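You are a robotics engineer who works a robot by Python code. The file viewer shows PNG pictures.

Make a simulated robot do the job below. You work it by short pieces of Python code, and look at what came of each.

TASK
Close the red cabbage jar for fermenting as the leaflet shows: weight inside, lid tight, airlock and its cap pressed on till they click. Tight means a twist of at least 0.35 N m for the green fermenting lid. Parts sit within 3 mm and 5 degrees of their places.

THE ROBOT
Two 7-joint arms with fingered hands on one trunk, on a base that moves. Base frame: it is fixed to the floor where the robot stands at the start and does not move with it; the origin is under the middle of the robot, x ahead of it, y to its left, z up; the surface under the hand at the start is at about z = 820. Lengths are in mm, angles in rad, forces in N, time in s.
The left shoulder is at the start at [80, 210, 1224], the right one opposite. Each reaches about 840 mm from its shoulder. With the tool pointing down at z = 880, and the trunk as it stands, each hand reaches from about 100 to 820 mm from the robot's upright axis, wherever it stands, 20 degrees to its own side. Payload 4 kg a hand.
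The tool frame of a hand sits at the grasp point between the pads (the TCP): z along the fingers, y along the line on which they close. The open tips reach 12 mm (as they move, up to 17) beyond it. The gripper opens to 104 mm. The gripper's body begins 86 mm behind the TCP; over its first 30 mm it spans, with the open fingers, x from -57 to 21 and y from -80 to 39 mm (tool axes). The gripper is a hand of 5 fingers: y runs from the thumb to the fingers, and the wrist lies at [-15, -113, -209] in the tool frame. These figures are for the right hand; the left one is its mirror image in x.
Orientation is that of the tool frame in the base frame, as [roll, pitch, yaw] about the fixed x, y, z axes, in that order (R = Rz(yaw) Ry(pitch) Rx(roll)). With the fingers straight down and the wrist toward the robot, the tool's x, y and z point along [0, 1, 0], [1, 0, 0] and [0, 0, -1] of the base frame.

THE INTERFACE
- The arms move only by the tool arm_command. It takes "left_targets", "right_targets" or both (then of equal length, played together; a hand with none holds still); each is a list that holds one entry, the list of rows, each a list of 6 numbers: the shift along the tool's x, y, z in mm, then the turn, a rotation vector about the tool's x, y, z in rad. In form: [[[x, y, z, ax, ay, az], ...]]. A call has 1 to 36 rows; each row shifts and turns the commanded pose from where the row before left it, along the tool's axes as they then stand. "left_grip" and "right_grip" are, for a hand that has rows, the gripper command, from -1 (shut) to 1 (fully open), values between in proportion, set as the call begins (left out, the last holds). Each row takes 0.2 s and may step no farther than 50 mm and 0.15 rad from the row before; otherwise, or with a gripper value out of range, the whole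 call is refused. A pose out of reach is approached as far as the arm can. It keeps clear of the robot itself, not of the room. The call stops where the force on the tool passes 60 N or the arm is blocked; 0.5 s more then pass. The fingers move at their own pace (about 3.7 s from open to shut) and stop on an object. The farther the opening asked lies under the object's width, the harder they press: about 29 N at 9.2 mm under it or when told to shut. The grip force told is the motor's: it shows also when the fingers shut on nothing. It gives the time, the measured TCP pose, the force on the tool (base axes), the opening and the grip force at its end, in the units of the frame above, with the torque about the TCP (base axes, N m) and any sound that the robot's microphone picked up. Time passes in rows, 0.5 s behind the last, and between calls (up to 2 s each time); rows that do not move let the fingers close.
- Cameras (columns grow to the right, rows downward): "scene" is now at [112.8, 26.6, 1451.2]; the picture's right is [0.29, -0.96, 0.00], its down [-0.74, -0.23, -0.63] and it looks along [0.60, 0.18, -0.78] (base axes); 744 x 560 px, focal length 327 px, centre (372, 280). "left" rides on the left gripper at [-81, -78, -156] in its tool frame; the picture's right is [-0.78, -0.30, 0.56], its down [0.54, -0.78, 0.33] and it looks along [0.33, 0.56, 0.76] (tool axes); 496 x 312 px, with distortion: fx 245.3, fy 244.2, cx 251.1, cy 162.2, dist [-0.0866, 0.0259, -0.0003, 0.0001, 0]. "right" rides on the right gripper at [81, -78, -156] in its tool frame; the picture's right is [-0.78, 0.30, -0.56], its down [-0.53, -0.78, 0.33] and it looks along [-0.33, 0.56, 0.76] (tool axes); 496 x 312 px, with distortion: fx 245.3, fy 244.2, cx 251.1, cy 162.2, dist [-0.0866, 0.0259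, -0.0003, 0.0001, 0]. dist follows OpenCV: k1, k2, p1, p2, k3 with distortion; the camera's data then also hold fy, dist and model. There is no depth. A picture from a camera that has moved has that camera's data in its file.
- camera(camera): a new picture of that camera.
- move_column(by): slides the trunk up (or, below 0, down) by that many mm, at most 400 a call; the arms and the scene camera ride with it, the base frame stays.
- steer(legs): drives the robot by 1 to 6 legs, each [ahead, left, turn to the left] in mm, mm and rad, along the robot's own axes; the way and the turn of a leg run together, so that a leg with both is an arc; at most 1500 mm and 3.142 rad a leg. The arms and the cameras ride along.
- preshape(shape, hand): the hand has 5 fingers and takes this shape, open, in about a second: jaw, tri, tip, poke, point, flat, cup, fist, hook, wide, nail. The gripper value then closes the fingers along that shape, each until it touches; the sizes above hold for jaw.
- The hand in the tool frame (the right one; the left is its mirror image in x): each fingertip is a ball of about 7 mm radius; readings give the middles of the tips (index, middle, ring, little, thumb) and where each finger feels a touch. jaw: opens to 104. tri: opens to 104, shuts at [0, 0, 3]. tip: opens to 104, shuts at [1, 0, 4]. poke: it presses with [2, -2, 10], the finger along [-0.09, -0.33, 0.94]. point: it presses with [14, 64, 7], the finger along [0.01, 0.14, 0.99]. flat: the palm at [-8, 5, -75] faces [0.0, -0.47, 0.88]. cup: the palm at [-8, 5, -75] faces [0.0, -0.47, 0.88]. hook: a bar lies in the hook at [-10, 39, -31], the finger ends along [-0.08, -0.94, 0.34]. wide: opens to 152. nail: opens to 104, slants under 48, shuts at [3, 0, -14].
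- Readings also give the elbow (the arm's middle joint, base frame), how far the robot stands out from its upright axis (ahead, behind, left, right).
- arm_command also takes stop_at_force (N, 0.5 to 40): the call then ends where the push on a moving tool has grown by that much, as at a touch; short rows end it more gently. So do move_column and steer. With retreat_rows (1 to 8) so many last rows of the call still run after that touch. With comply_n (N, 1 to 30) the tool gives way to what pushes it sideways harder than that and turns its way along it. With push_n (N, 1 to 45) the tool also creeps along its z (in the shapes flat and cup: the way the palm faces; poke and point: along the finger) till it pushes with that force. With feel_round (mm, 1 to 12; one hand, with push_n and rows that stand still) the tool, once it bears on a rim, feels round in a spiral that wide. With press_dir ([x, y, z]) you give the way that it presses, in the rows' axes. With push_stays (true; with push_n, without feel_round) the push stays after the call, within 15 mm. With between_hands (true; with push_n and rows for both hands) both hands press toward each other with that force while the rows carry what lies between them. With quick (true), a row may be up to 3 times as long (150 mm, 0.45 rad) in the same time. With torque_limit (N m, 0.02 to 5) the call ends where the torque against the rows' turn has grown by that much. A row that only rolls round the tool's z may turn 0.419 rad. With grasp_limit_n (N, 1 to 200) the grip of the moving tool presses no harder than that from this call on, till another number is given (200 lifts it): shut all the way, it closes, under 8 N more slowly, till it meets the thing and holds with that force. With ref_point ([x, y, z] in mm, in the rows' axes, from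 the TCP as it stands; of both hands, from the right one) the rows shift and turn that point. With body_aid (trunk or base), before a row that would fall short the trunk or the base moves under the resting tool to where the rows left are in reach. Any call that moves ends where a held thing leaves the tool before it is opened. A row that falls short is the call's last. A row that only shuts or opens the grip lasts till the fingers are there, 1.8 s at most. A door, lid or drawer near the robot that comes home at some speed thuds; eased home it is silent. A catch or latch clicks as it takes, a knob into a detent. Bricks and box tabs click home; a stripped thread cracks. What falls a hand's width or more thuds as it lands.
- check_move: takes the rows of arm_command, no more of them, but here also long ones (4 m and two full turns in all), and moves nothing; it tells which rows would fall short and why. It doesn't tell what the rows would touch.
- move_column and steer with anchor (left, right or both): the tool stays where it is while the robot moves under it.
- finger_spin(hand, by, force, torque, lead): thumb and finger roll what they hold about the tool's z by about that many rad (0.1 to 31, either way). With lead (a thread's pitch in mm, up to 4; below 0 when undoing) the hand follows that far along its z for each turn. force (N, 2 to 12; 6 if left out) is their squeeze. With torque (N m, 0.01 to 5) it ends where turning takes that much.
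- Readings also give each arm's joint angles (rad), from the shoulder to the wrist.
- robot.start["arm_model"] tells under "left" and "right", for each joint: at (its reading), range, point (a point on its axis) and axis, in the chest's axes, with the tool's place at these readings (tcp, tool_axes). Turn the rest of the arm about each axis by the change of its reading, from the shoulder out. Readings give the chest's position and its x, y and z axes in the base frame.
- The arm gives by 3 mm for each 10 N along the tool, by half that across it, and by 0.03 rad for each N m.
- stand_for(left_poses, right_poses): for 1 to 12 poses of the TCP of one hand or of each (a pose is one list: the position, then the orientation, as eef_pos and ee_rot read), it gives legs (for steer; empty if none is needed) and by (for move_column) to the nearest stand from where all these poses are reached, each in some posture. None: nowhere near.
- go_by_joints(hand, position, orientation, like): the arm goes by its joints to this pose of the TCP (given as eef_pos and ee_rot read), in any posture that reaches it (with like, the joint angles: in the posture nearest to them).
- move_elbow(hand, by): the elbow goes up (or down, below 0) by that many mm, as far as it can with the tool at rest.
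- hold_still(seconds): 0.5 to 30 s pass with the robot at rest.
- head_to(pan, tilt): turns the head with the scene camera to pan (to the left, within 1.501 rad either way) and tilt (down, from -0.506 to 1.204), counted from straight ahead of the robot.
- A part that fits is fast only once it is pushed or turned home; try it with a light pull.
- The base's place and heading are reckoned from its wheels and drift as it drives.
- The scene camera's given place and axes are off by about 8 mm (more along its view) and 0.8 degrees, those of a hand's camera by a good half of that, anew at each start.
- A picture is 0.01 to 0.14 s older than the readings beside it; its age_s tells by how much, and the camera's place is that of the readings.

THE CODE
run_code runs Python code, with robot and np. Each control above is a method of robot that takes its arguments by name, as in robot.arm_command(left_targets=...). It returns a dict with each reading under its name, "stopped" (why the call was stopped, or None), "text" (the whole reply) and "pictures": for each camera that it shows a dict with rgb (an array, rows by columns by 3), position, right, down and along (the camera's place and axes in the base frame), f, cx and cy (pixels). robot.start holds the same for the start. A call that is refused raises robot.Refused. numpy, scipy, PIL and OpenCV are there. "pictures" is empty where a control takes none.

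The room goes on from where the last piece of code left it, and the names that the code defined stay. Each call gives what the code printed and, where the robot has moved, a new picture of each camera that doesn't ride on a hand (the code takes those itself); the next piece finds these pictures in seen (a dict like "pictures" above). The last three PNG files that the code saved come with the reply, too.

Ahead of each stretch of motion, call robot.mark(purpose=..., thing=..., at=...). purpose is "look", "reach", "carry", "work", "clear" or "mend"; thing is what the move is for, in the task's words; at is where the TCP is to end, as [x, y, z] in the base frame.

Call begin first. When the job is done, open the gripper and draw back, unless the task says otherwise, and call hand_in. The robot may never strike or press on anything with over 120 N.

Request:
begin()

```text
The code runs in /workdir/runs/start0.
t: 0.0
left_eef_pos: [437.3, 396.5, 1159.3]
left_ee_rot: [-3.139, 0.001, 1.57]
left_ft_force: [0.3, 0.3, 0.5]
left_torque: [0.05, 0.01, 0.01]
left_opening: 103.9
left_finger_force: 0.0
left_shape: jaw
left_fingertips: [[-5.7, 57.5, 2.8], [11.6, 58.9, 3.4], [27.8, 59.8, -0.3], [44.0, 56.6, -19.6], [0.1, -59.5, 2.3]]
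left_joint angles: [1.107, 1.211, -0.489, 1.784, 1.045, -2.014, 0.122]
left_elbow: [194.6, 455.9, 1101.7]
right_eef_pos: [488.8, -69.7, 1180.5]
right_ee_rot: [-3.139, 0.001, 1.571]
right_ft_force: [-0.3, -0.5, 0.0]
right_torque: [-0.02, 0.02, 0.0]
right_opening: 103.4
right_finger_force: 0.0
right_shape: jaw
right_fingertips: [[5.7, 57.6, 2.8], [-10.5, 58.0, 3.9], [-27.9, 59.1, 0.1], [-42.5, 57.0, -19.5], [0.0, -59.0, 2.4]]
right_joint angles: [-0.86, 1.319, 0.543, 1.728, -0.96, -2.014, -0.325]
right_elbow: [259.0, 14.4, 1132.0]
trunk travel left (down, up): [-599.0, 241.0]
robot x, y, heading: [-0.2, 2.1, 0.0]
stands out: [565.0, 270.0, 528.0, 299.0]
chest position: [4.0, 1.4, 1223.7]
chest axes: [[1.0, 0.0, -0.0024], [0.0, 1.0, -0.0016], [0.0024, 0.0016, 1.0]]
head pan, tilt: [0.297, 0.885]
at 0 s; pictures: scene
```

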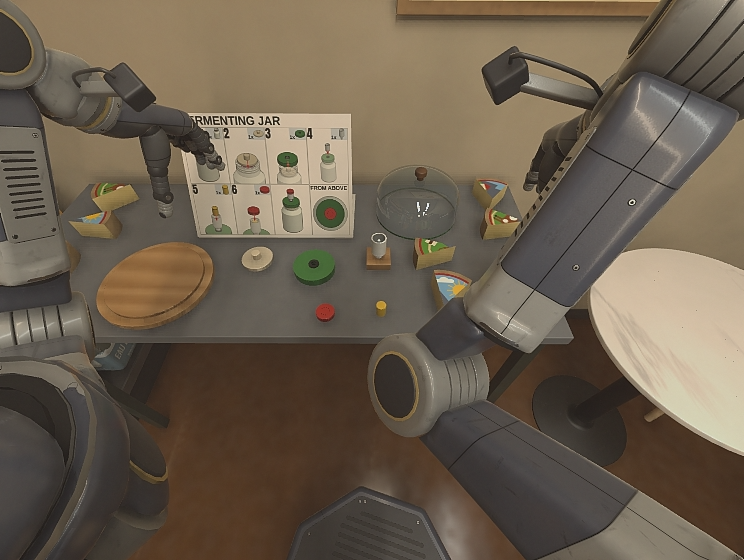

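```python
from PIL import Image
import cv2
def save(p,name,crop=None,s=1):
    im=Image.fromarray(np.asarray(p['rgb']).astype(np.uint8))
    if crop: im=im.crop(crop)
    if s!=1: im=im.resize((int(im.width*s),int(im.height*s)),Image.LANCZOS)
    im.save(name)
print(robot.start.keys())
print(robot.start['arm_model'])
P0={}
for c in ['scene','left','right']:
    r=robot.camera(camera=c)
    P0[c]=r['pictures'][c]
    print({k:v for k,v in P0[c].items() if k!='rgb'})
save(P0['scene'],'a.png',(180,105,365,245),6)
save(P0['left'],'b.png',None,2)
save(P0['right'],'c.png',None,2)
```

```text
dict_keys(['stopped', 'text', 't', 'left_eef_pos', 'left_ee_rot', 'left_ft_force', 'left_torque', 'left_opening', 'left_finger_force', 'left_shape', 'left_fingertips', 'left_joint angles', 'left_elbow', 'right_eef_pos', 'right_ee_rot', 'right_ft_force', 'right_torque', 'right_opening', 'right_finger_force', 'right_shape', 'right_fingertips', 'right_joint angles', 'right_elbow', 'trunk travel left (down, up)', 'robot x, y, heading', 'stands out', 'chest position', 'chest axes', 'head pan, tilt', 'pictures', 'arm_model'])
{'left': {'at': [1.10619, 1.21161, -0.48782, 1.7839, 1.04632, -2.01411, 0.12287], 'range': [[-1.8675, 1.8675], [-1.15192, 2.16421], [-2.56563, 2.56563], [0.03491, 2.56563], [-2.86234, 2.86234], [-2.00713, 2.00713], [-3.00197, 3.00197]], 'point': [[76.9, 207.9, 70.6], [77.1, 208.0, 0.6], [114.9, 283.4, -30.8], [192.0, 457.9, -120.7], [225.1, 430.5, -32.5], [317.9, 407.5, 147.7], [360.2, 407.6, 92.0]], 'axis': [[-0.0024, -0.0016, 1.0], [0.894, -0.4481, 0.0014], [-0.4203, -0.8375, 0.3491], [0.7169, -0.5424, -0.438], [-0.4547, 0.1124, -0.8835], [-0.0983, -0.9923, -0.0757], [-0.6046, -0.0008, 0.7965]], 'slides': [False, False, False, False, False, False, False], 'tcp': [432.1,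 392.8, -61.1], 'tool_axes': [[0.0008, 1.0, 0.0016], [1.0, -0.0008, 0.0035], [0.0035, 0.0016, -1.0]]}, 'right': {'at': [-0.8601, 1.31964, 0.5428, 1.72875, -0.95906, -2.01411, -0.32498], 'range': [[-1.8675, 1.8675], [-1.15192, 2.16421], [-2.56563, 2.56563], [0.03491, 2.56563], [-2.86234, 2.86234], [-2.00713, 2.00713], [-3.00197, 3.00197]], 'point': [[76.9, -212.1, 69.9], [77.1, -212.0, -0.1], [134.0, -145.9, -22.2], [256.2, 11.9, -90.4], [282.6, -29.9, -5.7], [368.8, -89.1, 169.4], [411.1, -89.0, 113.7]], 'axis': [[0.0024, 0.0016, -1.0], [0.7579, -0.6523, 0.0007], [0.6324, 0.7346, -0.2458], [0.5664, -0.655, -0.5001], [0.4224, -0.2903, 0.8587], [-0.2541, -0.9473, -0.1953], [0.6048, 0.002, -0.7964]], 'slides': [False, False, False, False, False, False, False], 'tcp': [483.0, -73.6, -39.3], 'tool_axes': [[-0.0002, 1.0, 0.0024], [1.0, 0.0002, 0.0037], [0.0037, 0.0024, -1.0]]}}
{'position': array([ 112.8,   26.6, 1451.2]), 'right': array([ 2.916e-01, -9.565e-01,  9.000e-04]), 'down': array([-0.7419, -0.2268, -0.631 ]), 'along': array([ 0.6038,  0.1834, -0.7758]), 'f': 326.6, 'cx': 372.0, 'cy': 280.0, 'age_s': 0.028}
{'position': array([ 359.3,  314.7, 1315.9]), 'right': array([-0.2959, -0.7778, -0.5545]), 'down': array([-0.7777,  0.5333, -0.3328]), 'along': array([ 0.5546,  0.3328, -0.7627]), 'f': 245.3, 'cx': 251.1, 'cy': 162.2, 'fy': 244.2, 'dist': array([-0.0866,  0.0259, -0.0003,  0.0001,  0.    ]), 'model': 'radial', 'age_s': 0.022}
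{'position': array([ 410.4,   12.6, 1336.3]), 'right': array([ 0.296 , -0.7758,  0.5572]), 'down': array([-0.7775, -0.5346, -0.3314]), 'along': array([ 0.5549, -0.3351, -0.7614]), 'f': 245.3, 'cx': 251.1, 'cy': 162.2, 'fy': 244.2, 'dist': array([-0.0866,  0.0259, -0.0003,  0.0001,  0.    ]), 'model': 'radial', 'age_s': 0.027}
at 0 s; pictures: a.png, b.png, c.png
```

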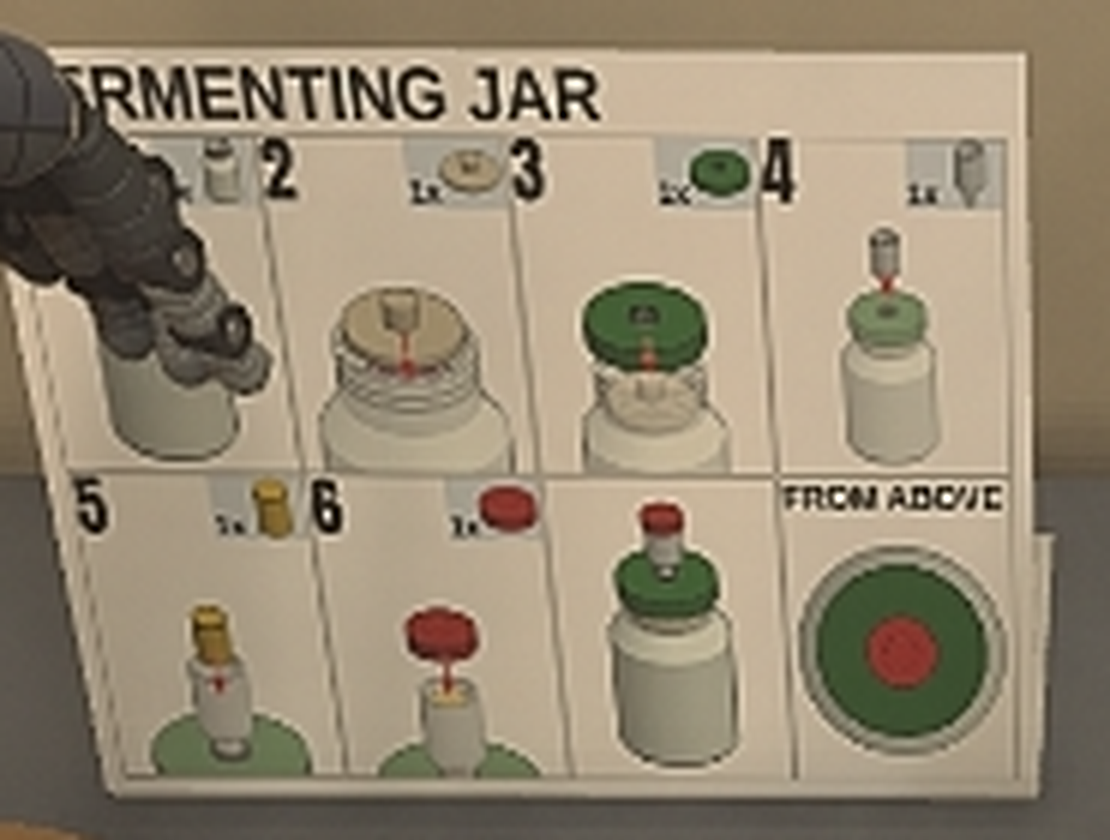

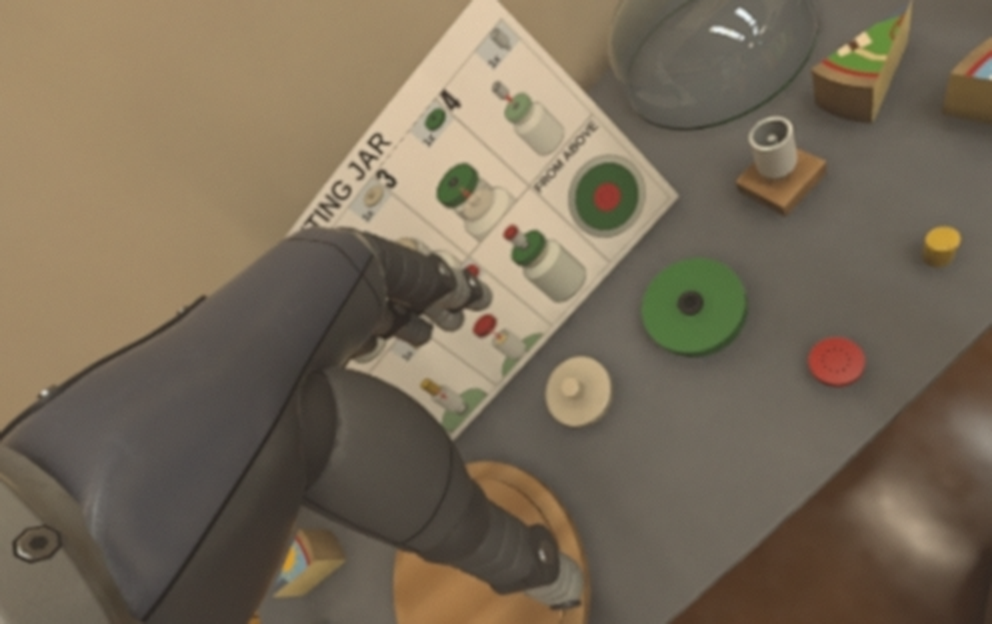

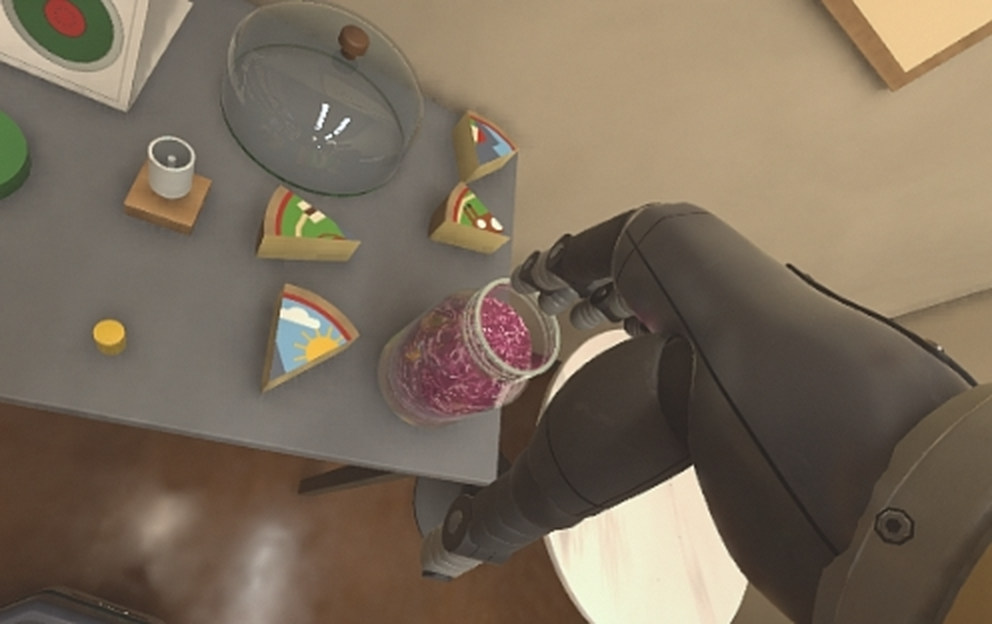

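```python
from scipy.spatial.transform import Rotation as Rot
from scipy.optimize import least_squares
np.set_printoptions(precision=2,suppress=True,linewidth=160)
def Kof(p): return np.array([[p['f'],0,p['cx']],[0,p.get('fy',p['f']),p['cy']],[0,0,1.]])
def Rc(p): return np.array([p['right'],p['down'],p['along']],float)
def ray(p,uv):
    d=np.asarray(p.get('dist',np.zeros(5)),float)
    n=cv2.undistortPoints(np.array([[uv]],float),Kof(p),d)[0,0]
    v=Rc(p).T@np.array([n[0],n[1],1]);return v/np.linalg.norm(v)
def proj(p,X):
    X=np.atleast_2d(X).astype(float)
    c=(X-p['position'])@Rc(p).T
    x=c[:,0]/c[:,2];y=c[:,1]/c[:,2]
    k1,k2,p1,p2,k3=p.get('dist',np.zeros(5));r2=x*x+y*y
    s=1+k1*r2+k2*r2*r2+k3*r2**3
    xd=x*s+2*p1*x*y+p2*(r2+2*x*x);yd=y*s+p1*(r2+2*y*y)+2*p2*x*y
    return np.c_[p['f']*xd+p['cx'],p.get('fy',p['f'])*yd+p['cy']]
def onz(p,uv,z):
    v=ray(p,uv);return p['position']+v*(z-p['position'][2])/v[2]
def tri(obs):
    A=np.zeros((3,3));b=np.zeros(3)
    for p,uv in obs:
        v=ray(p,uv);M=np.eye(3)-np.outer(v,v);A+=M;b+=M@p['position']
    X=np.linalg.solve(A,b)
    return X,[round(float(np.linalg.norm(np.cross(X-p['position'],ray(p,uv)))),1) for p,uv in obs]
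from PIL import ImageDraw
def zoom(p,name,crop,s,curves=(),grid=10):
    im=Image.fromarray(np.asarray(p['rgb']).astype(np.uint8)).crop(crop)
    im=im.resize((int(im.width*s),int(im.height*s)),Image.BICUBIC)
    d=ImageDraw.Draw(im)
    if grid:
        for u in range((crop[0]//grid+1)*grid,crop[2],grid):
            x=(u-crop[0]+.5)*s;d.line([x,0,x,6],fill=(255,255,0));d.text((x-8,7),str(u),fill=(255,255,0))
        for v in range((crop[1]//grid+1)*grid,crop[3],grid):
            y=(v-crop[1]+.5)*s;d.line([0,y,6,y],fill=(255,255,0));d.text((8,y-5),str(v),fill=(255,255,0))
    for c in curves:
        for u,v in c:
            x=(u-crop[0]+.5)*s;y=(v-crop[1]+.5)*s
            d.ellipse([x-1,y-1,x+1,y+1],fill=(0,255,255))
    im.save(name)
zoom(P0['scene'],'a.png',(230,220,410,335),7)
zoom(P0['left'],'b.png',(260,45,496,225),5)
zoom(P0['right'],'c.png',(0,50,300,250),4,grid=20)
```

```text
at 0 s; pictures: a.png, b.png, c.png
```

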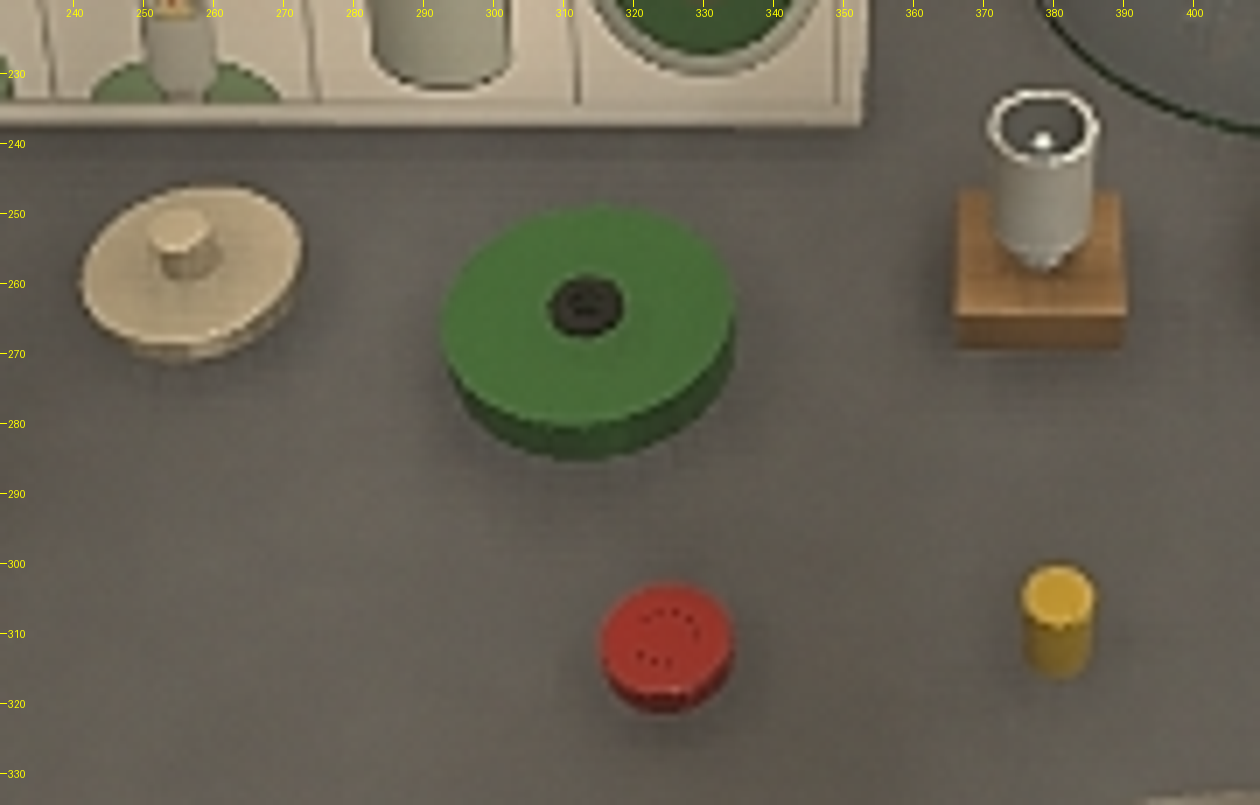

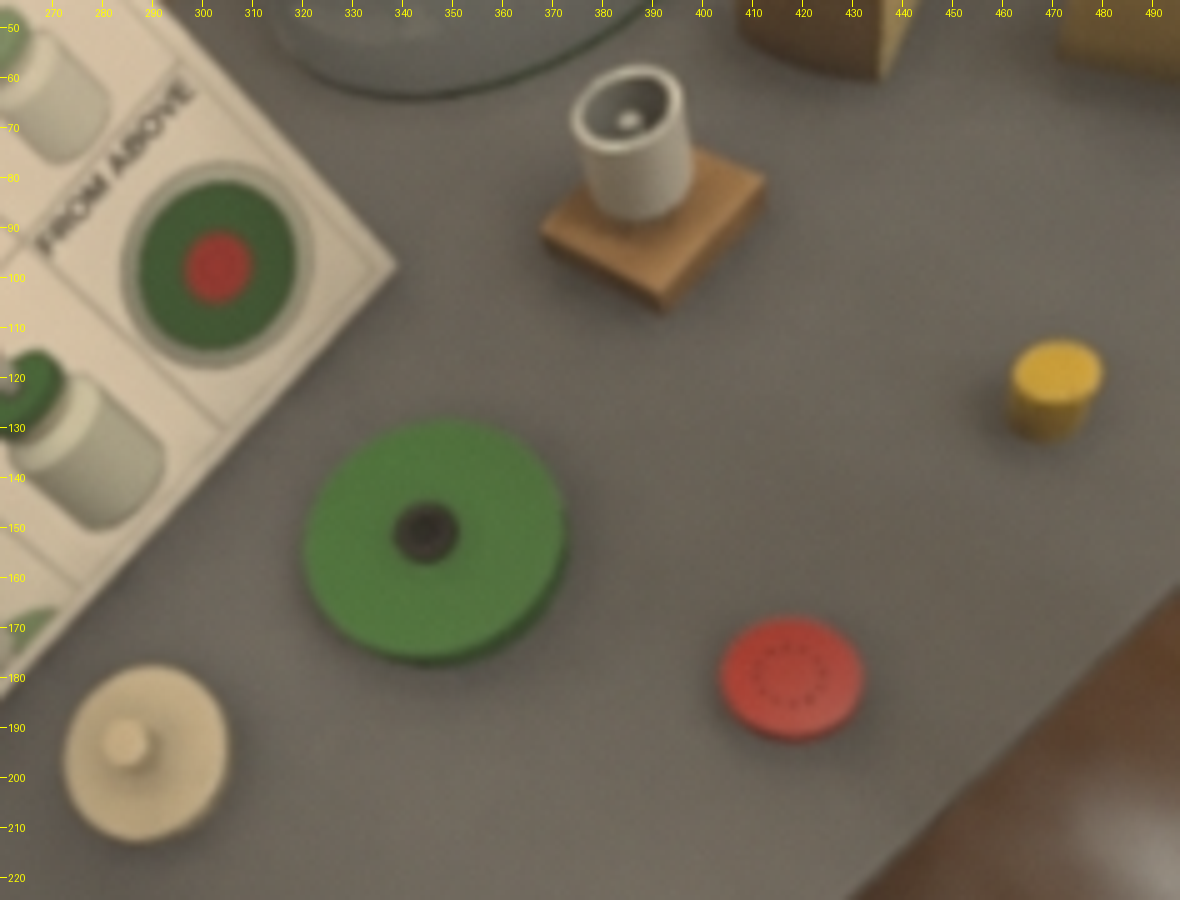

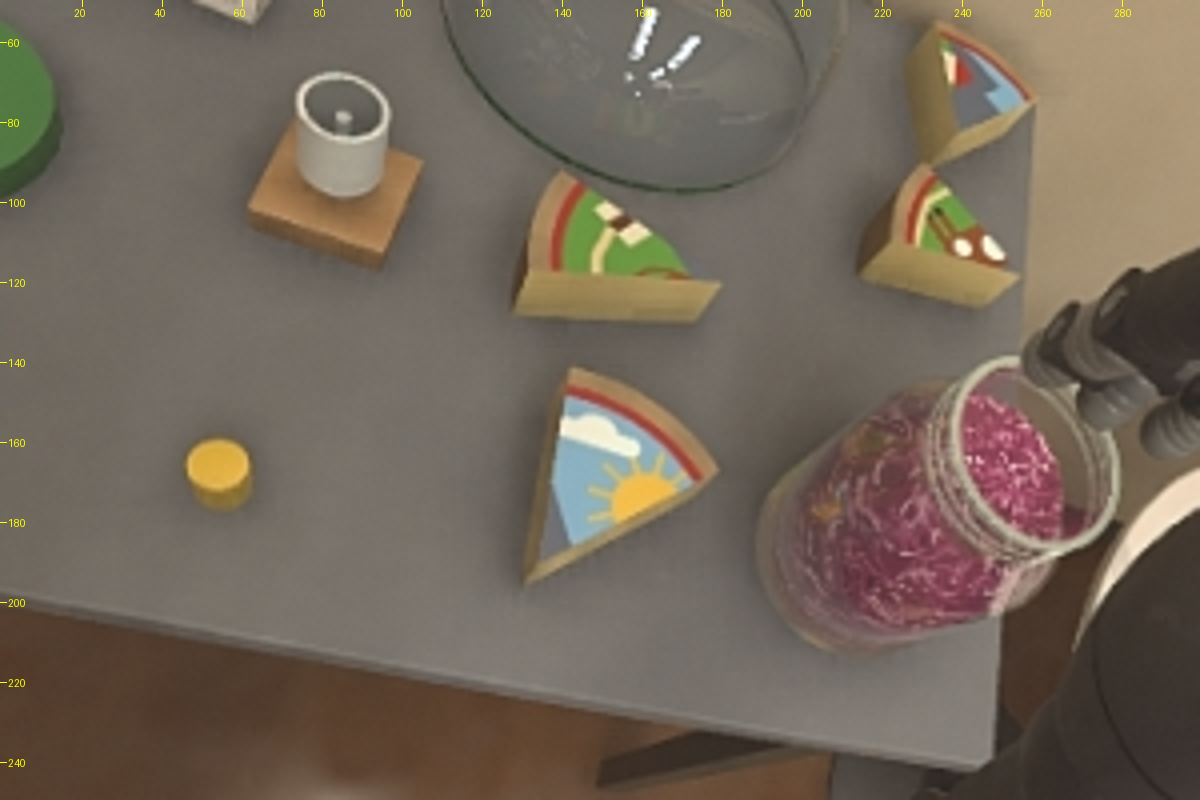

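```python
S,L,R_=P0['scene'],P0['left'],P0['right']
def z2(crop,s): return lambda x,y:(crop[0]+x/s-.5,crop[1]+y/s-.5)
s_=z2((230,220),7);l_=z2((260,45),5);r_=z2((0,50),4)
OBS={'knob':[(S,s_(179,230)),(L,l_(125,741))],
'wdisc':[(S,s_(192,265)),(L,l_(145,752))],
'grommet':[(S,s_(586,304)),(L,l_(426,532))],
'lidtop':[(S,s_(588,315)),(L,l_(434,537))],
'cap':[(S,s_(666,639)),(L,l_(791,676))],
'float':[(S,s_(1059,596)),(L,l_(1058,372)),(R_,r_(218,466))],
'airtop':[(S,s_(1044,127)),(L,l_(628,108)),(R_,r_(343,108))],
'tube':[(S,s_(1043,141)),(L,l_(630,120)),(R_,r_(344,116))],
'blkFL':[(S,s_(954,315)),(L,l_(664,293)),(R_,r_(248,207))],
'blkFR':[(S,s_(1129,315)),(L,l_(767,180)),(R_,r_(385,252))],
'blkFLb':[(S,s_(955,348)),(L,l_(664,312)),(R_,r_(250,226))],
'leaf':[(S,s_(862,126)),(L,l_(399,266)),(R_,r_(255,24))],
}
for k,o in OBS.items(): print(k,*tri(o))
for n,uv in dict(a=r_(0,590),b=r_(992,765),c=r_(1035,105)).items(): print(n,onz(R_,uv,820))
print(onz(S,(573,338),820),onz(S,(130,338),820))
print('jar base',onz(R_,r_(860,555),820))
```

```text
knob [569.17 465.46 867.74] [2.7, 2.7]
wdisc [567.93 464.77 851.06] [2.6, 2.6]
grommet [584.29 318.84 859.44] [1.4, 1.4]
lidtop [581.91 317.41 856.75] [1.4, 1.4]
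cap [473.41 245.11 841.69] [2.0, 2.0]
float [516.79 128.69 860.01] [4.2, 3.2, 6.7]
airtop [662.08 176.96 914.87] [2.6, 2.5, 4.9]
tube [662.8  177.13 907.69] [2.7, 2.8, 5.3]
blkFL [625.11 196.53 853.6 ] [3.7, 3.7, 6.6]
blkFR [644.01 140.25 851.63] [3.3, 3.6, 6.8]
blkFLb [626.69 196.89 835.07] [4.4, 2.9, 6.0]
leaf [720.8  264.68 837.62] [3.0, 3.6, 5.8]
a [450.26 170.76 820.  ]
b [ 585.85 -280.    820.  ]
c [1104.16 -124.79  820.  ]
[ 576.26 -290.34  820.  ] [294.65 631.75 820.  ]
jar base [ 661.09 -149.4   820.  ]
at 0 s; pictures: none, as the robot has not moved
```

```python
zoom(S,'a.png',(360,150,540,320),7)
zoom(R_,'b.png',(170,120,300,230),9)
zoom(L,'c.png',(220,0,496,130),4)
```

```text
at 0 s; pictures: a.png, b.png, c.png
```

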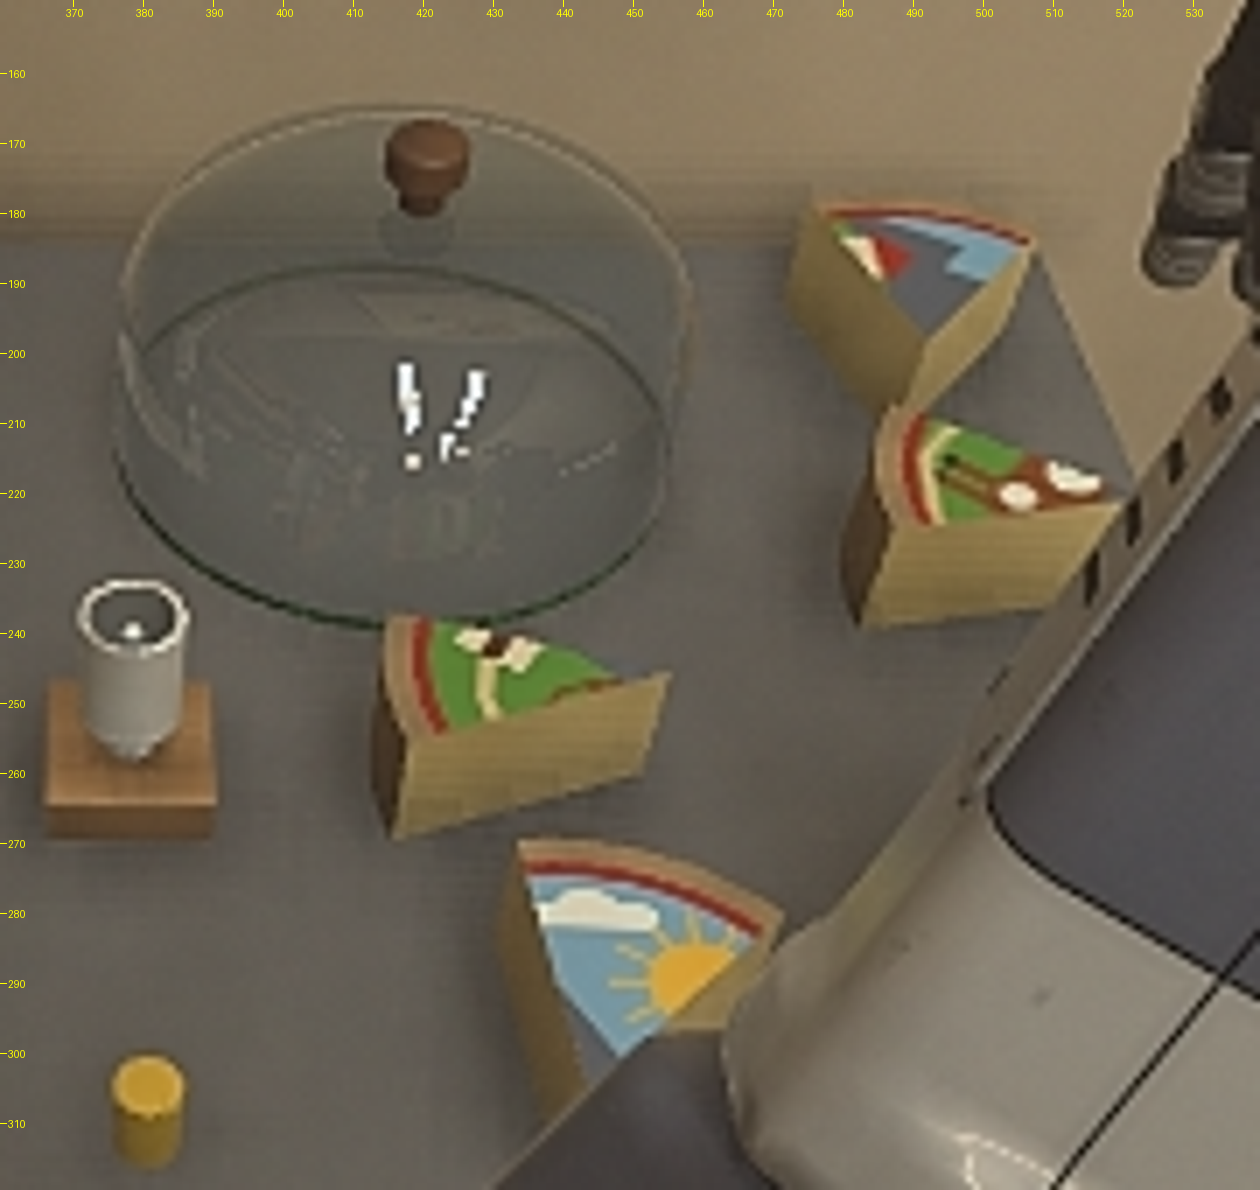

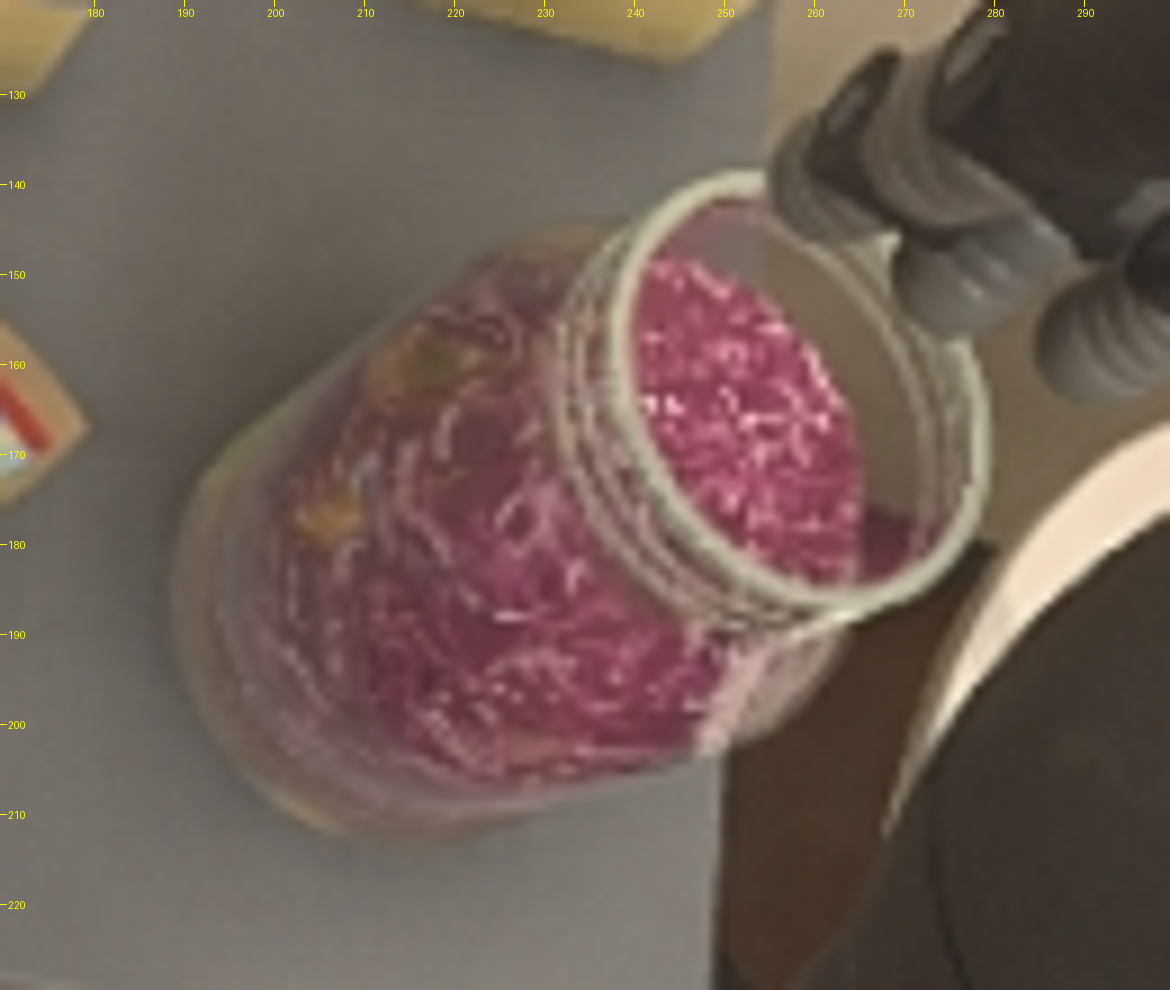

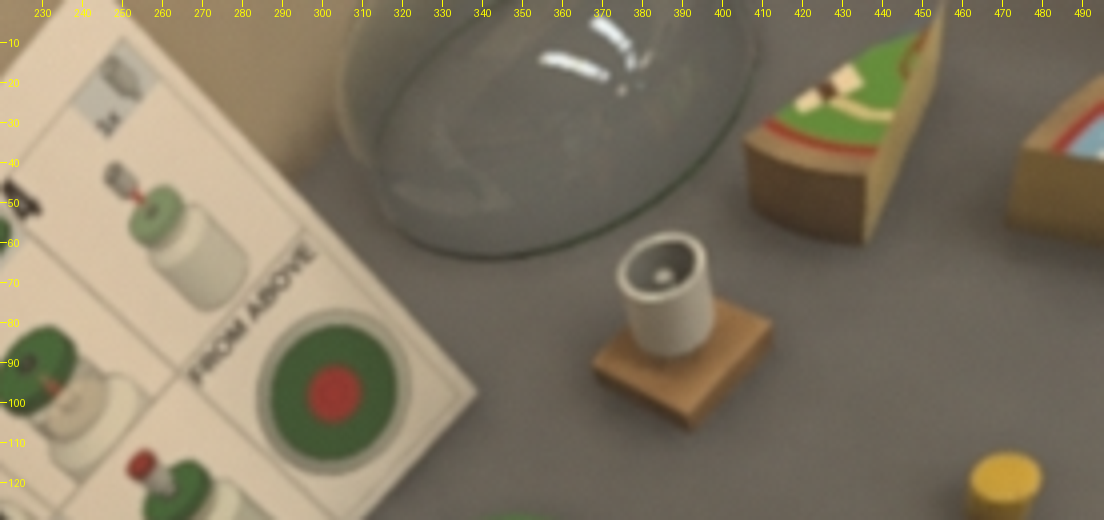

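```python
for c in P0: P0[c]['cam']=c
s2=z2((360,150),7);l2=z2((220,0),4);r2=z2((170,120),9)
OBS.update({'w1spot':[(S,s2(496,645)),(L,l2(828,91)),(R_,r_(621,223))],
'w1a':[(S,s2(388,615)),(L,l2(745,140)),(R_,r_(561,171))],
'w1bb':[(S,s2(393,840)),(L,l2(866,245)),(R_,r_(513,316))],
'w1tip':[(S,s2(672,672)),(R_,r_(722,284))],
'w1tipb':[(S,s2(642,773)),(R_,r_(695,323))],
'w2a':[(S,s2(517,841)),(L,l2(1021,147)),(R_,r_(570,366))],
'w2b':[(S,s2(785,913)),(R_,r_(718,469))],
'w3s':[(S,s2(1017,495)),(R_,r_(962,247))],
'w3b':[(S,s2(862,630)),(R_,r_(859,275))],
'w4':[(S,s2(1040,238)),(R_,r_(1037,100))],
'w4b':[(S,s2(812,203)),(R_,r_(937,22))],
'reddot':[(S,z2((180,105),6)(902,652)),(L,l_(218,267)),(R_,z2((0,0),2)(65,17))],
'domek':[(S,s2(427,158)),(R_,z2((0,0),2)(354,40))]})
def corr(p,e):
    q=dict(p);Rm=Rc(p).T
    q['position']=p['position']+Rm@e[:3]
    R2=Rm@Rot.from_rotvec(e[3:6]).as_matrix()
    q['right'],q['down'],q['along']=R2.T
    return q
cams=['scene','left','right']
SIG={'scene':np.r_[4,4,7,[.008]*3],'left':np.r_[2.5,2.5,4,[.005]*3],'right':np.r_[2.5,2.5,4,[.005]*3]}
def BA(OBS,table=(),zsig=3):
    ks=list(OBS);X0=np.array([tri(OBS[k])[0] for k in ks])
    def f(x):
        E=dict(zip(cams,x[:18].reshape(3,6)));zt=x[18];X=x[19:].reshape(-1,3)
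        r=[E[c]/SIG[c] for c in cams]+[[(zt-820)/zsig]]
        for k,Xk in zip(ks,X):
            for p,uv in OBS[k]: r.append((proj(corr(p,E[p['cam']]),Xk)[0]-uv)/.4)
            if k in table: r.append([(Xk[2]-zt)/.5])
        return np.concatenate(r)
    s=least_squares(f,np.r_[np.zeros(18),820,X0.ravel()],x_scale='jac',loss='soft_l1')
    return dict(zip(cams,s.x[:18].reshape(3,6))),s.x[18],dict(zip(ks,s.x[19:].reshape(-1,3))),s
E,zt,X,s=BA(OBS,('blkFLb','w1bb','w1tipb','w3b'))
for c in cams: print(c,E[c][:3],np.degrees(E[c][3:]))
print(zt,s.cost,len(s.fun))
for k in X: print(k,X[k])
C=lambda p:corr(p,E[p['cam']])
def circ(c,r,n=60):
    a=np.linspace(0,2*np.pi,n,endpoint=False);return np.c_[c[0]+r*np.cos(a),c[1]+r*np.sin(a),np.full(n,c[2])]
def rad(p,uvs,c): return np.array([np.linalg.norm(onz(p,uv,c[2])[:2]-c[:2]) for uv in uvs])
print('lid',rad(C(L),[l_(303,550),l_(565,525),l_(445,418),l_(425,657)],X['lidtop']))
print('w',rad(C(L),[l_(63,758),l_(228,745),l_(152,665),l_(138,841)],X['wdisc']))
print('knob',rad(C(S),[s_(149,232),s_(210,228)],X['knob']))
print('cap',rad(C(L),[l_(720,676),l_(863,676),l_(791,617),l_(791,736)],X['cap']))
print('float',rad(C(R_),[r_(187,466),r_(250,466)],X['float']))
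print('air',rad(C(R_),[r_(296,102),r_(391,114)],X['airtop']))
rim=[r2(*a) for a in [(750,170),(680,190),(630,255),(611,350),(635,455),(700,555),(780,605),(850,613),(930,585),(980,510),(991,440),(972,345)]]
base=[r2(*a) for a in [(200,485),(170,590),(190,690),(250,780),(330,835),(420,848)]]
def f(x):
    return np.r_[rad(C(R_),rim,np.r_[x[:2],x[2]])-x[3],rad(C(R_),base,np.r_[x[:2],zt+3])-x[4]]
s=least_squares(f,[660,-150,1000,42,55]);print(s.x,s.fun)
```

```text
scene [-1.17 -0.54 13.68] [ 0.03  0.17 -0.11]
left [-1.62  0.5   5.  ] [-0.03 -0.34  0.03]
right [ 2.    4.02 -0.08] [-0.15  0.06 -0.26]
820.9573693924784 12.304858343814205 147
knob [585.2  477.09 845.01]
wdisc [583.58 476.1  828.42]
grommet [597.15 324.23 842.27]
lidtop [594.64 322.75 839.66]
cap [481.72 248.37 829.39]
float [521.08 129.33 849.94]
airtop [670.01 178.79 902.79]
tube [670.85 178.88 895.4 ]
blkFL [632.31 198.19 840.82]
blkFR [651.45 141.35 838.87]
blkFLb [634.23 198.83 821.04]
leaf [730.61 268.12 823.19]
w1spot [723.91  59.78 872.55]
w1a [729.6   99.25 871.84]
w1bb [669.94  79.33 820.94]
w1tip [723.88  -1.06 878.16]
w1tipb [729.18  -1.48 820.95]
w2a [636.94  36.86 871.63]
w2b [632.08 -50.73 871.1 ]
w3s [ 854.43 -111.75  879.29]
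w3b [831.65 -72.14 820.93]
w4 [1023.51 -112.94  880.56]
w4b [1004.74  -19.24  890.49]
reddot [743.43 334.1  881.2 ]
domek [884.2 127.5 957. ]
lid [55.   49.67 53.45 51.03]
w [41.99 39.27 40.52 39.92]
knob [10.63 10.94]
cap [22.05 21.25 21.59 21.52]
float [10.78 11.16]
air [18.03 18.83]
[ 654.8  -151.03 1010.04   46.78   61.99] [ 0.21  0.1  -0.99 -0.61 -0.09  1.14  0.77 -0.3  -0.35 -0.42  0.08  0.45  0.38  0.47 -0.14 -0.35  0.09 -0.44]
at 0 s; pictures: none, as the robot has not moved
```

```python
J=s.x.copy()
cab=[r2(*a) for a in [(690,260),(760,305),(830,378),(863,480),(858,560)]]
for z in range(940,1000,10): print(z,rad(C(R_),cab,np.r_[J[:2],z]))
rin=[r2(*a) for a in [(750,197),(690,213),(650,268),(634,350),(655,445),(712,530),(785,580),(850,588),(920,562),(963,500),(970,440)]]
print(rad(C(R_),rin,J[:3]))
zoom(R_,'b.png',(170,120,300,230),9,[proj(C(R_),circ(np.r_[J[:2],z],r)) for z,r in [(J[2],J[3]),(824,62),(960,60)]])
AM=robot.start['arm_model']
def FK(h,q,full=False):
    m=AM[h];Rm=np.eye(3);t=np.zeros(3);pts=[];axs=[]
    for i in range(7):
        a=np.array(m['axis'][i]);a=a/np.linalg.norm(a);p=np.array(m['point'][i])
        pts.append(Rm@p+t);axs.append(Rm@a)
        Ri=cv2.Rodrigues(a*(q[i]-m['at'][i]))[0]
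        t=t+Rm@(p-Ri@p);Rm=Rm@Ri
    P=Rm@np.array(m['tcp'])+t;RR=Rm@np.array(m['tool_axes']).T
    return (P,RR,np.array(pts),np.array(axs)) if full else (P,RR)
for h in ['left','right']:
    P,RR,pts,axs=FK(h,AM[h]['at'],True);print(P,RR,(pts-P)@RR,axs@RR,np.linalg.norm(np.diff(pts,axis=0),axis=1),sep='\n')
```

```text
940 [63.82 66.18 70.34 68.57 64.75]
950 [56.64 57.61 61.14 60.04 57.63]
960 [49.97 49.2  51.94 51.68 51.02]
970 [44.02 41.04 42.73 43.6  45.14]
980 [39.13 33.32 33.53 35.98 40.31]
990 [35.73 26.44 24.33 29.2  36.95]
[41.09 41.97 40.99 41.06 41.46 41.89 42.23 41.51 41.52 41.75 41.14]
[432.1 392.8 -61.1]
[[ 0.  1.  0.]
 [ 1. -0.  0.]
 [ 0.  0. -1.]]
[[-184.97 -354.59 -133.24]
 [-184.99 -354.64  -63.24]
 [-109.61 -317.01  -31.59]
 [  64.81 -240.36   58.86]
 [  37.58 -206.93  -29.26]
 [  14.94 -113.48 -209.18]
 [  14.99  -71.38 -153.33]]
[[-0.    0.   -1.  ]
 [-0.45  0.89  0.  ]
 [-0.84 -0.42 -0.35]
 [-0.54  0.72  0.44]
 [ 0.11 -0.46  0.88]
 [-0.99 -0.1   0.07]
 [-0.   -0.6  -0.8 ]]
[ 70.    90.   210.89  98.11 203.99  69.94]
[483.  -73.6 -39.3]
[[-0.  1.  0.]
 [ 1.  0.  0.]
 [ 0.  0. -1.]]
[[-138.16 -405.72 -111.03]
 [-138.22 -405.78  -41.03]
 [ -72.19 -348.95  -18.56]
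 [  85.42 -226.97   50.47]
 [  43.82 -200.27  -34.24]
 [ -14.98 -113.43 -209.16]
 [ -15.02  -71.34 -153.3 ]]
[[-0.   -0.    1.  ]
 [-0.65  0.76  0.  ]
 [ 0.73  0.63  0.25]
 [-0.66  0.56  0.5 ]
 [-0.29  0.43 -0.86]
 [-0.95 -0.26  0.19]
 [-0.    0.6   0.8 ]]
[ 70.    89.97 210.91  98.07 203.95  69.94]
at 0 s; pictures: b.png
```

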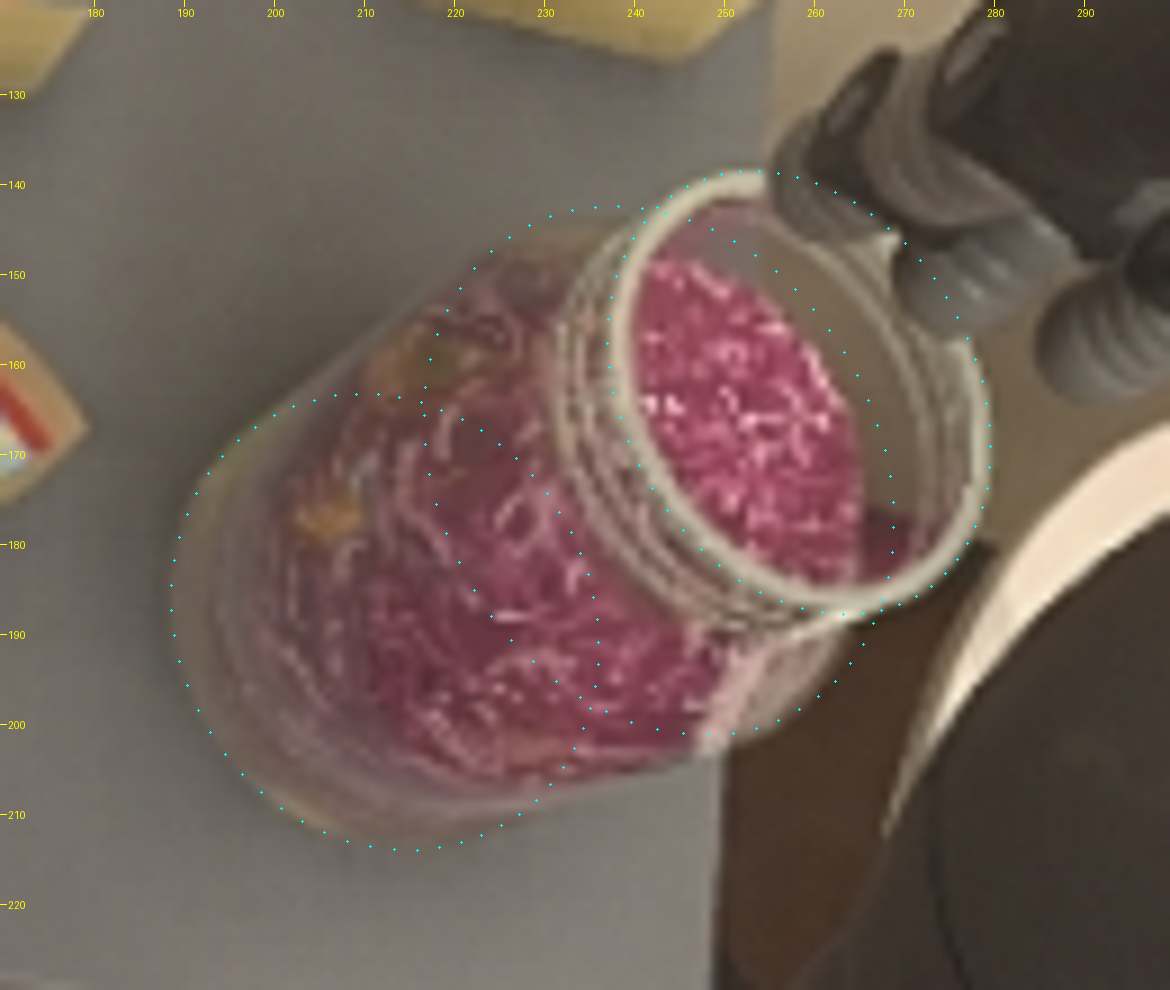

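```python
def Rz(a): return Rot.from_euler('z',a).as_matrix()
RD=np.array([[0,1,0],[1,0,0],[0,0,-1.]]).T
def down(psi): return Rz(np.radians(psi))@RD
def side(phi,tilt):  # right hand, index on top, z heading phi, tilted down
    R0=np.array([[0,0,1],[0,-1,0],[1,0,0.]]).T
    return Rz(np.radians(phi))@Rot.from_euler('y',np.radians(tilt)).as_matrix()@R0
def IK(h,P,RR,q0,it=60):
    lo,hi=np.array(AM[h]['range']).T;q=np.array(q0,float);mid=(lo+hi)/2;hw=(hi-lo)/2
    for k in range(it):
        p,r,pts,axs=FK(h,q,True)
        e=np.r_[(P-p)/300,cv2.Rodrigues(RR@r.T)[0].ravel()]
        Jm=np.r_[np.cross(axs,p-pts).T/300,axs.T]
        Ji=Jm.T@np.linalg.inv(Jm@Jm.T+1e-3*np.eye(6))
        g=-((q-mid)/hw)**5*.3*(k<it-10)
        dq=Ji@e+(np.eye(7)-Ji@Jm)@g
        dq*=min(1,.3/max(1e-9,abs(dq).max()))
        q=np.clip(q+dq,lo,hi)
    return q,np.linalg.norm(e)*300,min((q-lo).min(),(hi-q).min()),pts[3]
def loc(st,P,RR):
    x,y,hd,dz=st;Rm=Rz(hd)
    return Rm.T@(np.array(P,float)-[x,y,1223.7+dz])-[4,0,0],Rm.T@RR
import time
PARTS={'w':[584,477,840],'lid':[595,323,828],'air':[670,179,890],'fl':[521,129,842],'cap':[482,248,828]}
t0=time.time()
for st in [(190,-20,0,60),(190,-20,0,130),(200,-80,0.15,100),(210,-100,0.3,100),(170,0,0,100)]:
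    print('stand',st)
    for k,P in PARTS.items():
        o=[]
        for psi in [-60,-30,0,30]:
            q,e,m,el=IK('left',*loc(st,P,down(psi)),AM['left']['at'],40);o.append('%d:%s'%(psi,'%.2f'%m if e<2 else 'X'))
        print('  ',k,o)
    for z in [1005,1120]:
        o=[];q=AM['left']['at']
        for psi in range(60,-181,-20):
            q1,e,m,el=IK('left',*loc(st,[655,-151,z],down(psi)),AM['left']['at'],40);o.append('%d:%s'%(psi,'%.2f'%m if e<2 else 'X'))
        print('   jar',z,' '.join(o))
    for tilt in [0,20]:
        o=[]
        for phi in [20,40,60,80,100]:
            q,e,m,el=IK('right',*loc(st,[655,-151,910],side(phi,tilt)),[0.5,0.6,0,1.5,0,0,0],50);o.append('%d:%s'%(phi,'%.2f'%m if e<2 else 'X'))
        print('   hold',tilt,o)
print(time.time()-t0)
print(onz(C(S),(590,290),750),onz(C(S),(660,410),750),onz(C(S),(744,455),750),onz(C(S),(362,488),250),onz(C(S),(490,400),0))
```

```text
stand (190, -20, 0, 60)
   w ['-60:0.44', '-30:0.50', '0:0.69', '30:0.78']
   lid ['-60:0.42', '-30:0.57', '0:0.83', '30:0.77']
   air ['-60:0.67', '-30:0.72', '0:0.76', '30:0.55']
   fl ['-60:0.44', '-30:0.53', '0:0.50', '30:0.55']
   cap ['-60:0.20', '-30:0.54', '0:0.51', '30:0.43']
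   jar 1005 60:X 40:0.09 20:0.21 0:0.37 -20:0.55 -40:0.71 -60:0.81 -80:0.81 -100:0.72 -120:0.56 -140:0.37 -160:0.17 -180:X
   jar 1120 60:0.02 40:0.13 20:0.24 0:0.36 -20:0.50 -40:0.63 -60:0.70 -80:0.69 -100:0.59 -120:0.44 -140:0.24 -160:0.02 -180:X
   hold 0 ['20:0.01', '40:0.77', '60:0.87', '80:0.79', '100:0.58']
   hold 20 ['20:0.11', '40:0.72', '60:0.84', '80:0.88', '100:0.66']
stand (190, -20, 0, 130)
   w ['-60:0.51', '-30:0.60', '0:0.72', '30:0.78']
   lid ['-60:0.57', '-30:0.75', '0:0.85', '30:0.85']
   air ['-60:0.77', '-30:0.85', '0:0.89', '30:0.79']
   fl ['-60:0.62', '-30:0.66', '0:0.50', '30:0.49']
   cap ['-60:0.39', '-30:0.72', '0:0.61', '30:0.47']
   jar 1005 60:0.06 40:0.14 20:0.27 0:0.44 -20:0.64 -40:0.82 -60:0.91 -80:0.90 -100:0.79 -120:0.63 -140:0.44 -160:X -180:X
   jar 1120 60:0.01 40:0.13 20:0.24 0:0.37 -20:0.53 -40:0.68 -60:0.77 -80:0.76 -100:0.67 -120:0.51 -140:0.32 -160:0.11 -180:X
   hold 0 ['20:0.08', '40:0.90', '60:0.81', '80:0.78', '100:0.47']
   hold 20 ['20:0.05', '40:X', '60:0.89', '80:0.94', '100:0.73']
stand (200, -80, 0.15, 100)
   w ['-60:0.02', '-30:0.66', '0:0.70', '30:0.76']
   lid ['-60:0.62', '-30:0.72', '0:0.81', '30:0.84']
   air ['-60:0.74', '-30:0.86', '0:0.92', '30:0.75']
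   fl ['-60:0.46', '-30:0.73', '0:0.59', '30:0.54']
   cap ['-60:0.26', '-30:0.54', '0:0.74', '30:0.62']
   jar 1005 60:X 40:0.10 20:0.24 0:0.43 -20:0.62 -40:0.79 -60:0.86 -80:0.83 -100:0.72 -120:0.55 -140:0.37 -160:0.18 -180:X
   jar 1120 60:0.09 40:0.19 20:0.29 0:0.41 -20:0.56 -40:0.68 -60:0.75 -80:0.72 -100:0.60 -120:0.44 -140:0.25 -160:0.05 -180:X
   hold 0 ['20:0.00', '40:0.64', '60:0.68', '80:0.83', '100:0.59']
   hold 20 ['20:0.01', '40:X', '60:0.66', '80:0.91', '100:0.67']
stand (210, -100, 0.3, 100)
   w ['-60:X', '-30:0.46', '0:0.83', '30:0.83']
   lid ['-60:0.67', '-30:0.83', '0:0.82', '30:0.86']
   air ['-60:0.77', '-30:0.92', '0:0.96', '30:0.77']
   fl ['-60:0.47', '-30:0.75', '0:0.67', '30:0.60']
   cap ['-60:0.33', '-30:0.55', '0:0.80', '30:0.69']
   jar 1005 60:0.04 40:0.15 20:0.30 0:0.48 -20:0.67 -40:0.82 -60:0.88 -80:0.83 -100:0.70 -120:0.52 -140:0.33 -160:X -180:X
   jar 1120 60:0.10 40:0.20 20:0.31 0:0.44 -20:0.59 -40:0.71 -60:0.76 -80:0.71 -100:0.58 -120:0.40 -140:0.20 -160:X -180:X
   hold 0 ['20:X', '40:X', '60:0.60', '80:0.78', '100:0.49']
   hold 20 ['20:X', '40:X', '60:0.57', '80:0.80', '100:0.61']
stand (170, 0, 0, 100)
   w ['-60:0.53', '-30:0.61', '0:0.73', '30:0.79']
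   lid ['-60:0.57', '-30:0.73', '0:0.84', '30:0.85']
   air ['-60:0.78', '-30:0.88', '0:0.90', '30:0.65']
   fl ['-60:0.60', '-30:0.69', '0:0.56', '30:0.60']
   cap ['-60:0.37', '-30:0.70', '0:0.59', '30:0.47']
   jar 1005 60:0.11 40:0.17 20:0.29 0:0.45 -20:0.64 -40:0.81 -60:0.90 -80:0.89 -100:0.76 -120:0.59 -140:0.17 -160:X -180:X
   jar 1120 60:X 40:0.12 20:0.25 0:0.38 -20:0.53 -40:0.67 -60:0.75 -80:0.74 -100:0.63 -120:0.46 -140:0.25 -160:X -180:X
   hold 0 ['20:0.11', '40:0.90', '60:0.87', '80:0.79', '100:0.52']
   hold 20 ['20:0.15', '40:0.82', '60:0.94', '80:0.91', '100:0.71']
1.877397060394287
[ 798.98 -375.26  750.  ] [ 504.13 -478.88  750.  ] [ 457.54 -612.4   750.  ] [246.77  95.44 250.  ] [ 748.69 -326.27    0.  ]
at 0 s; pictures: none, as the robot has not moved
```

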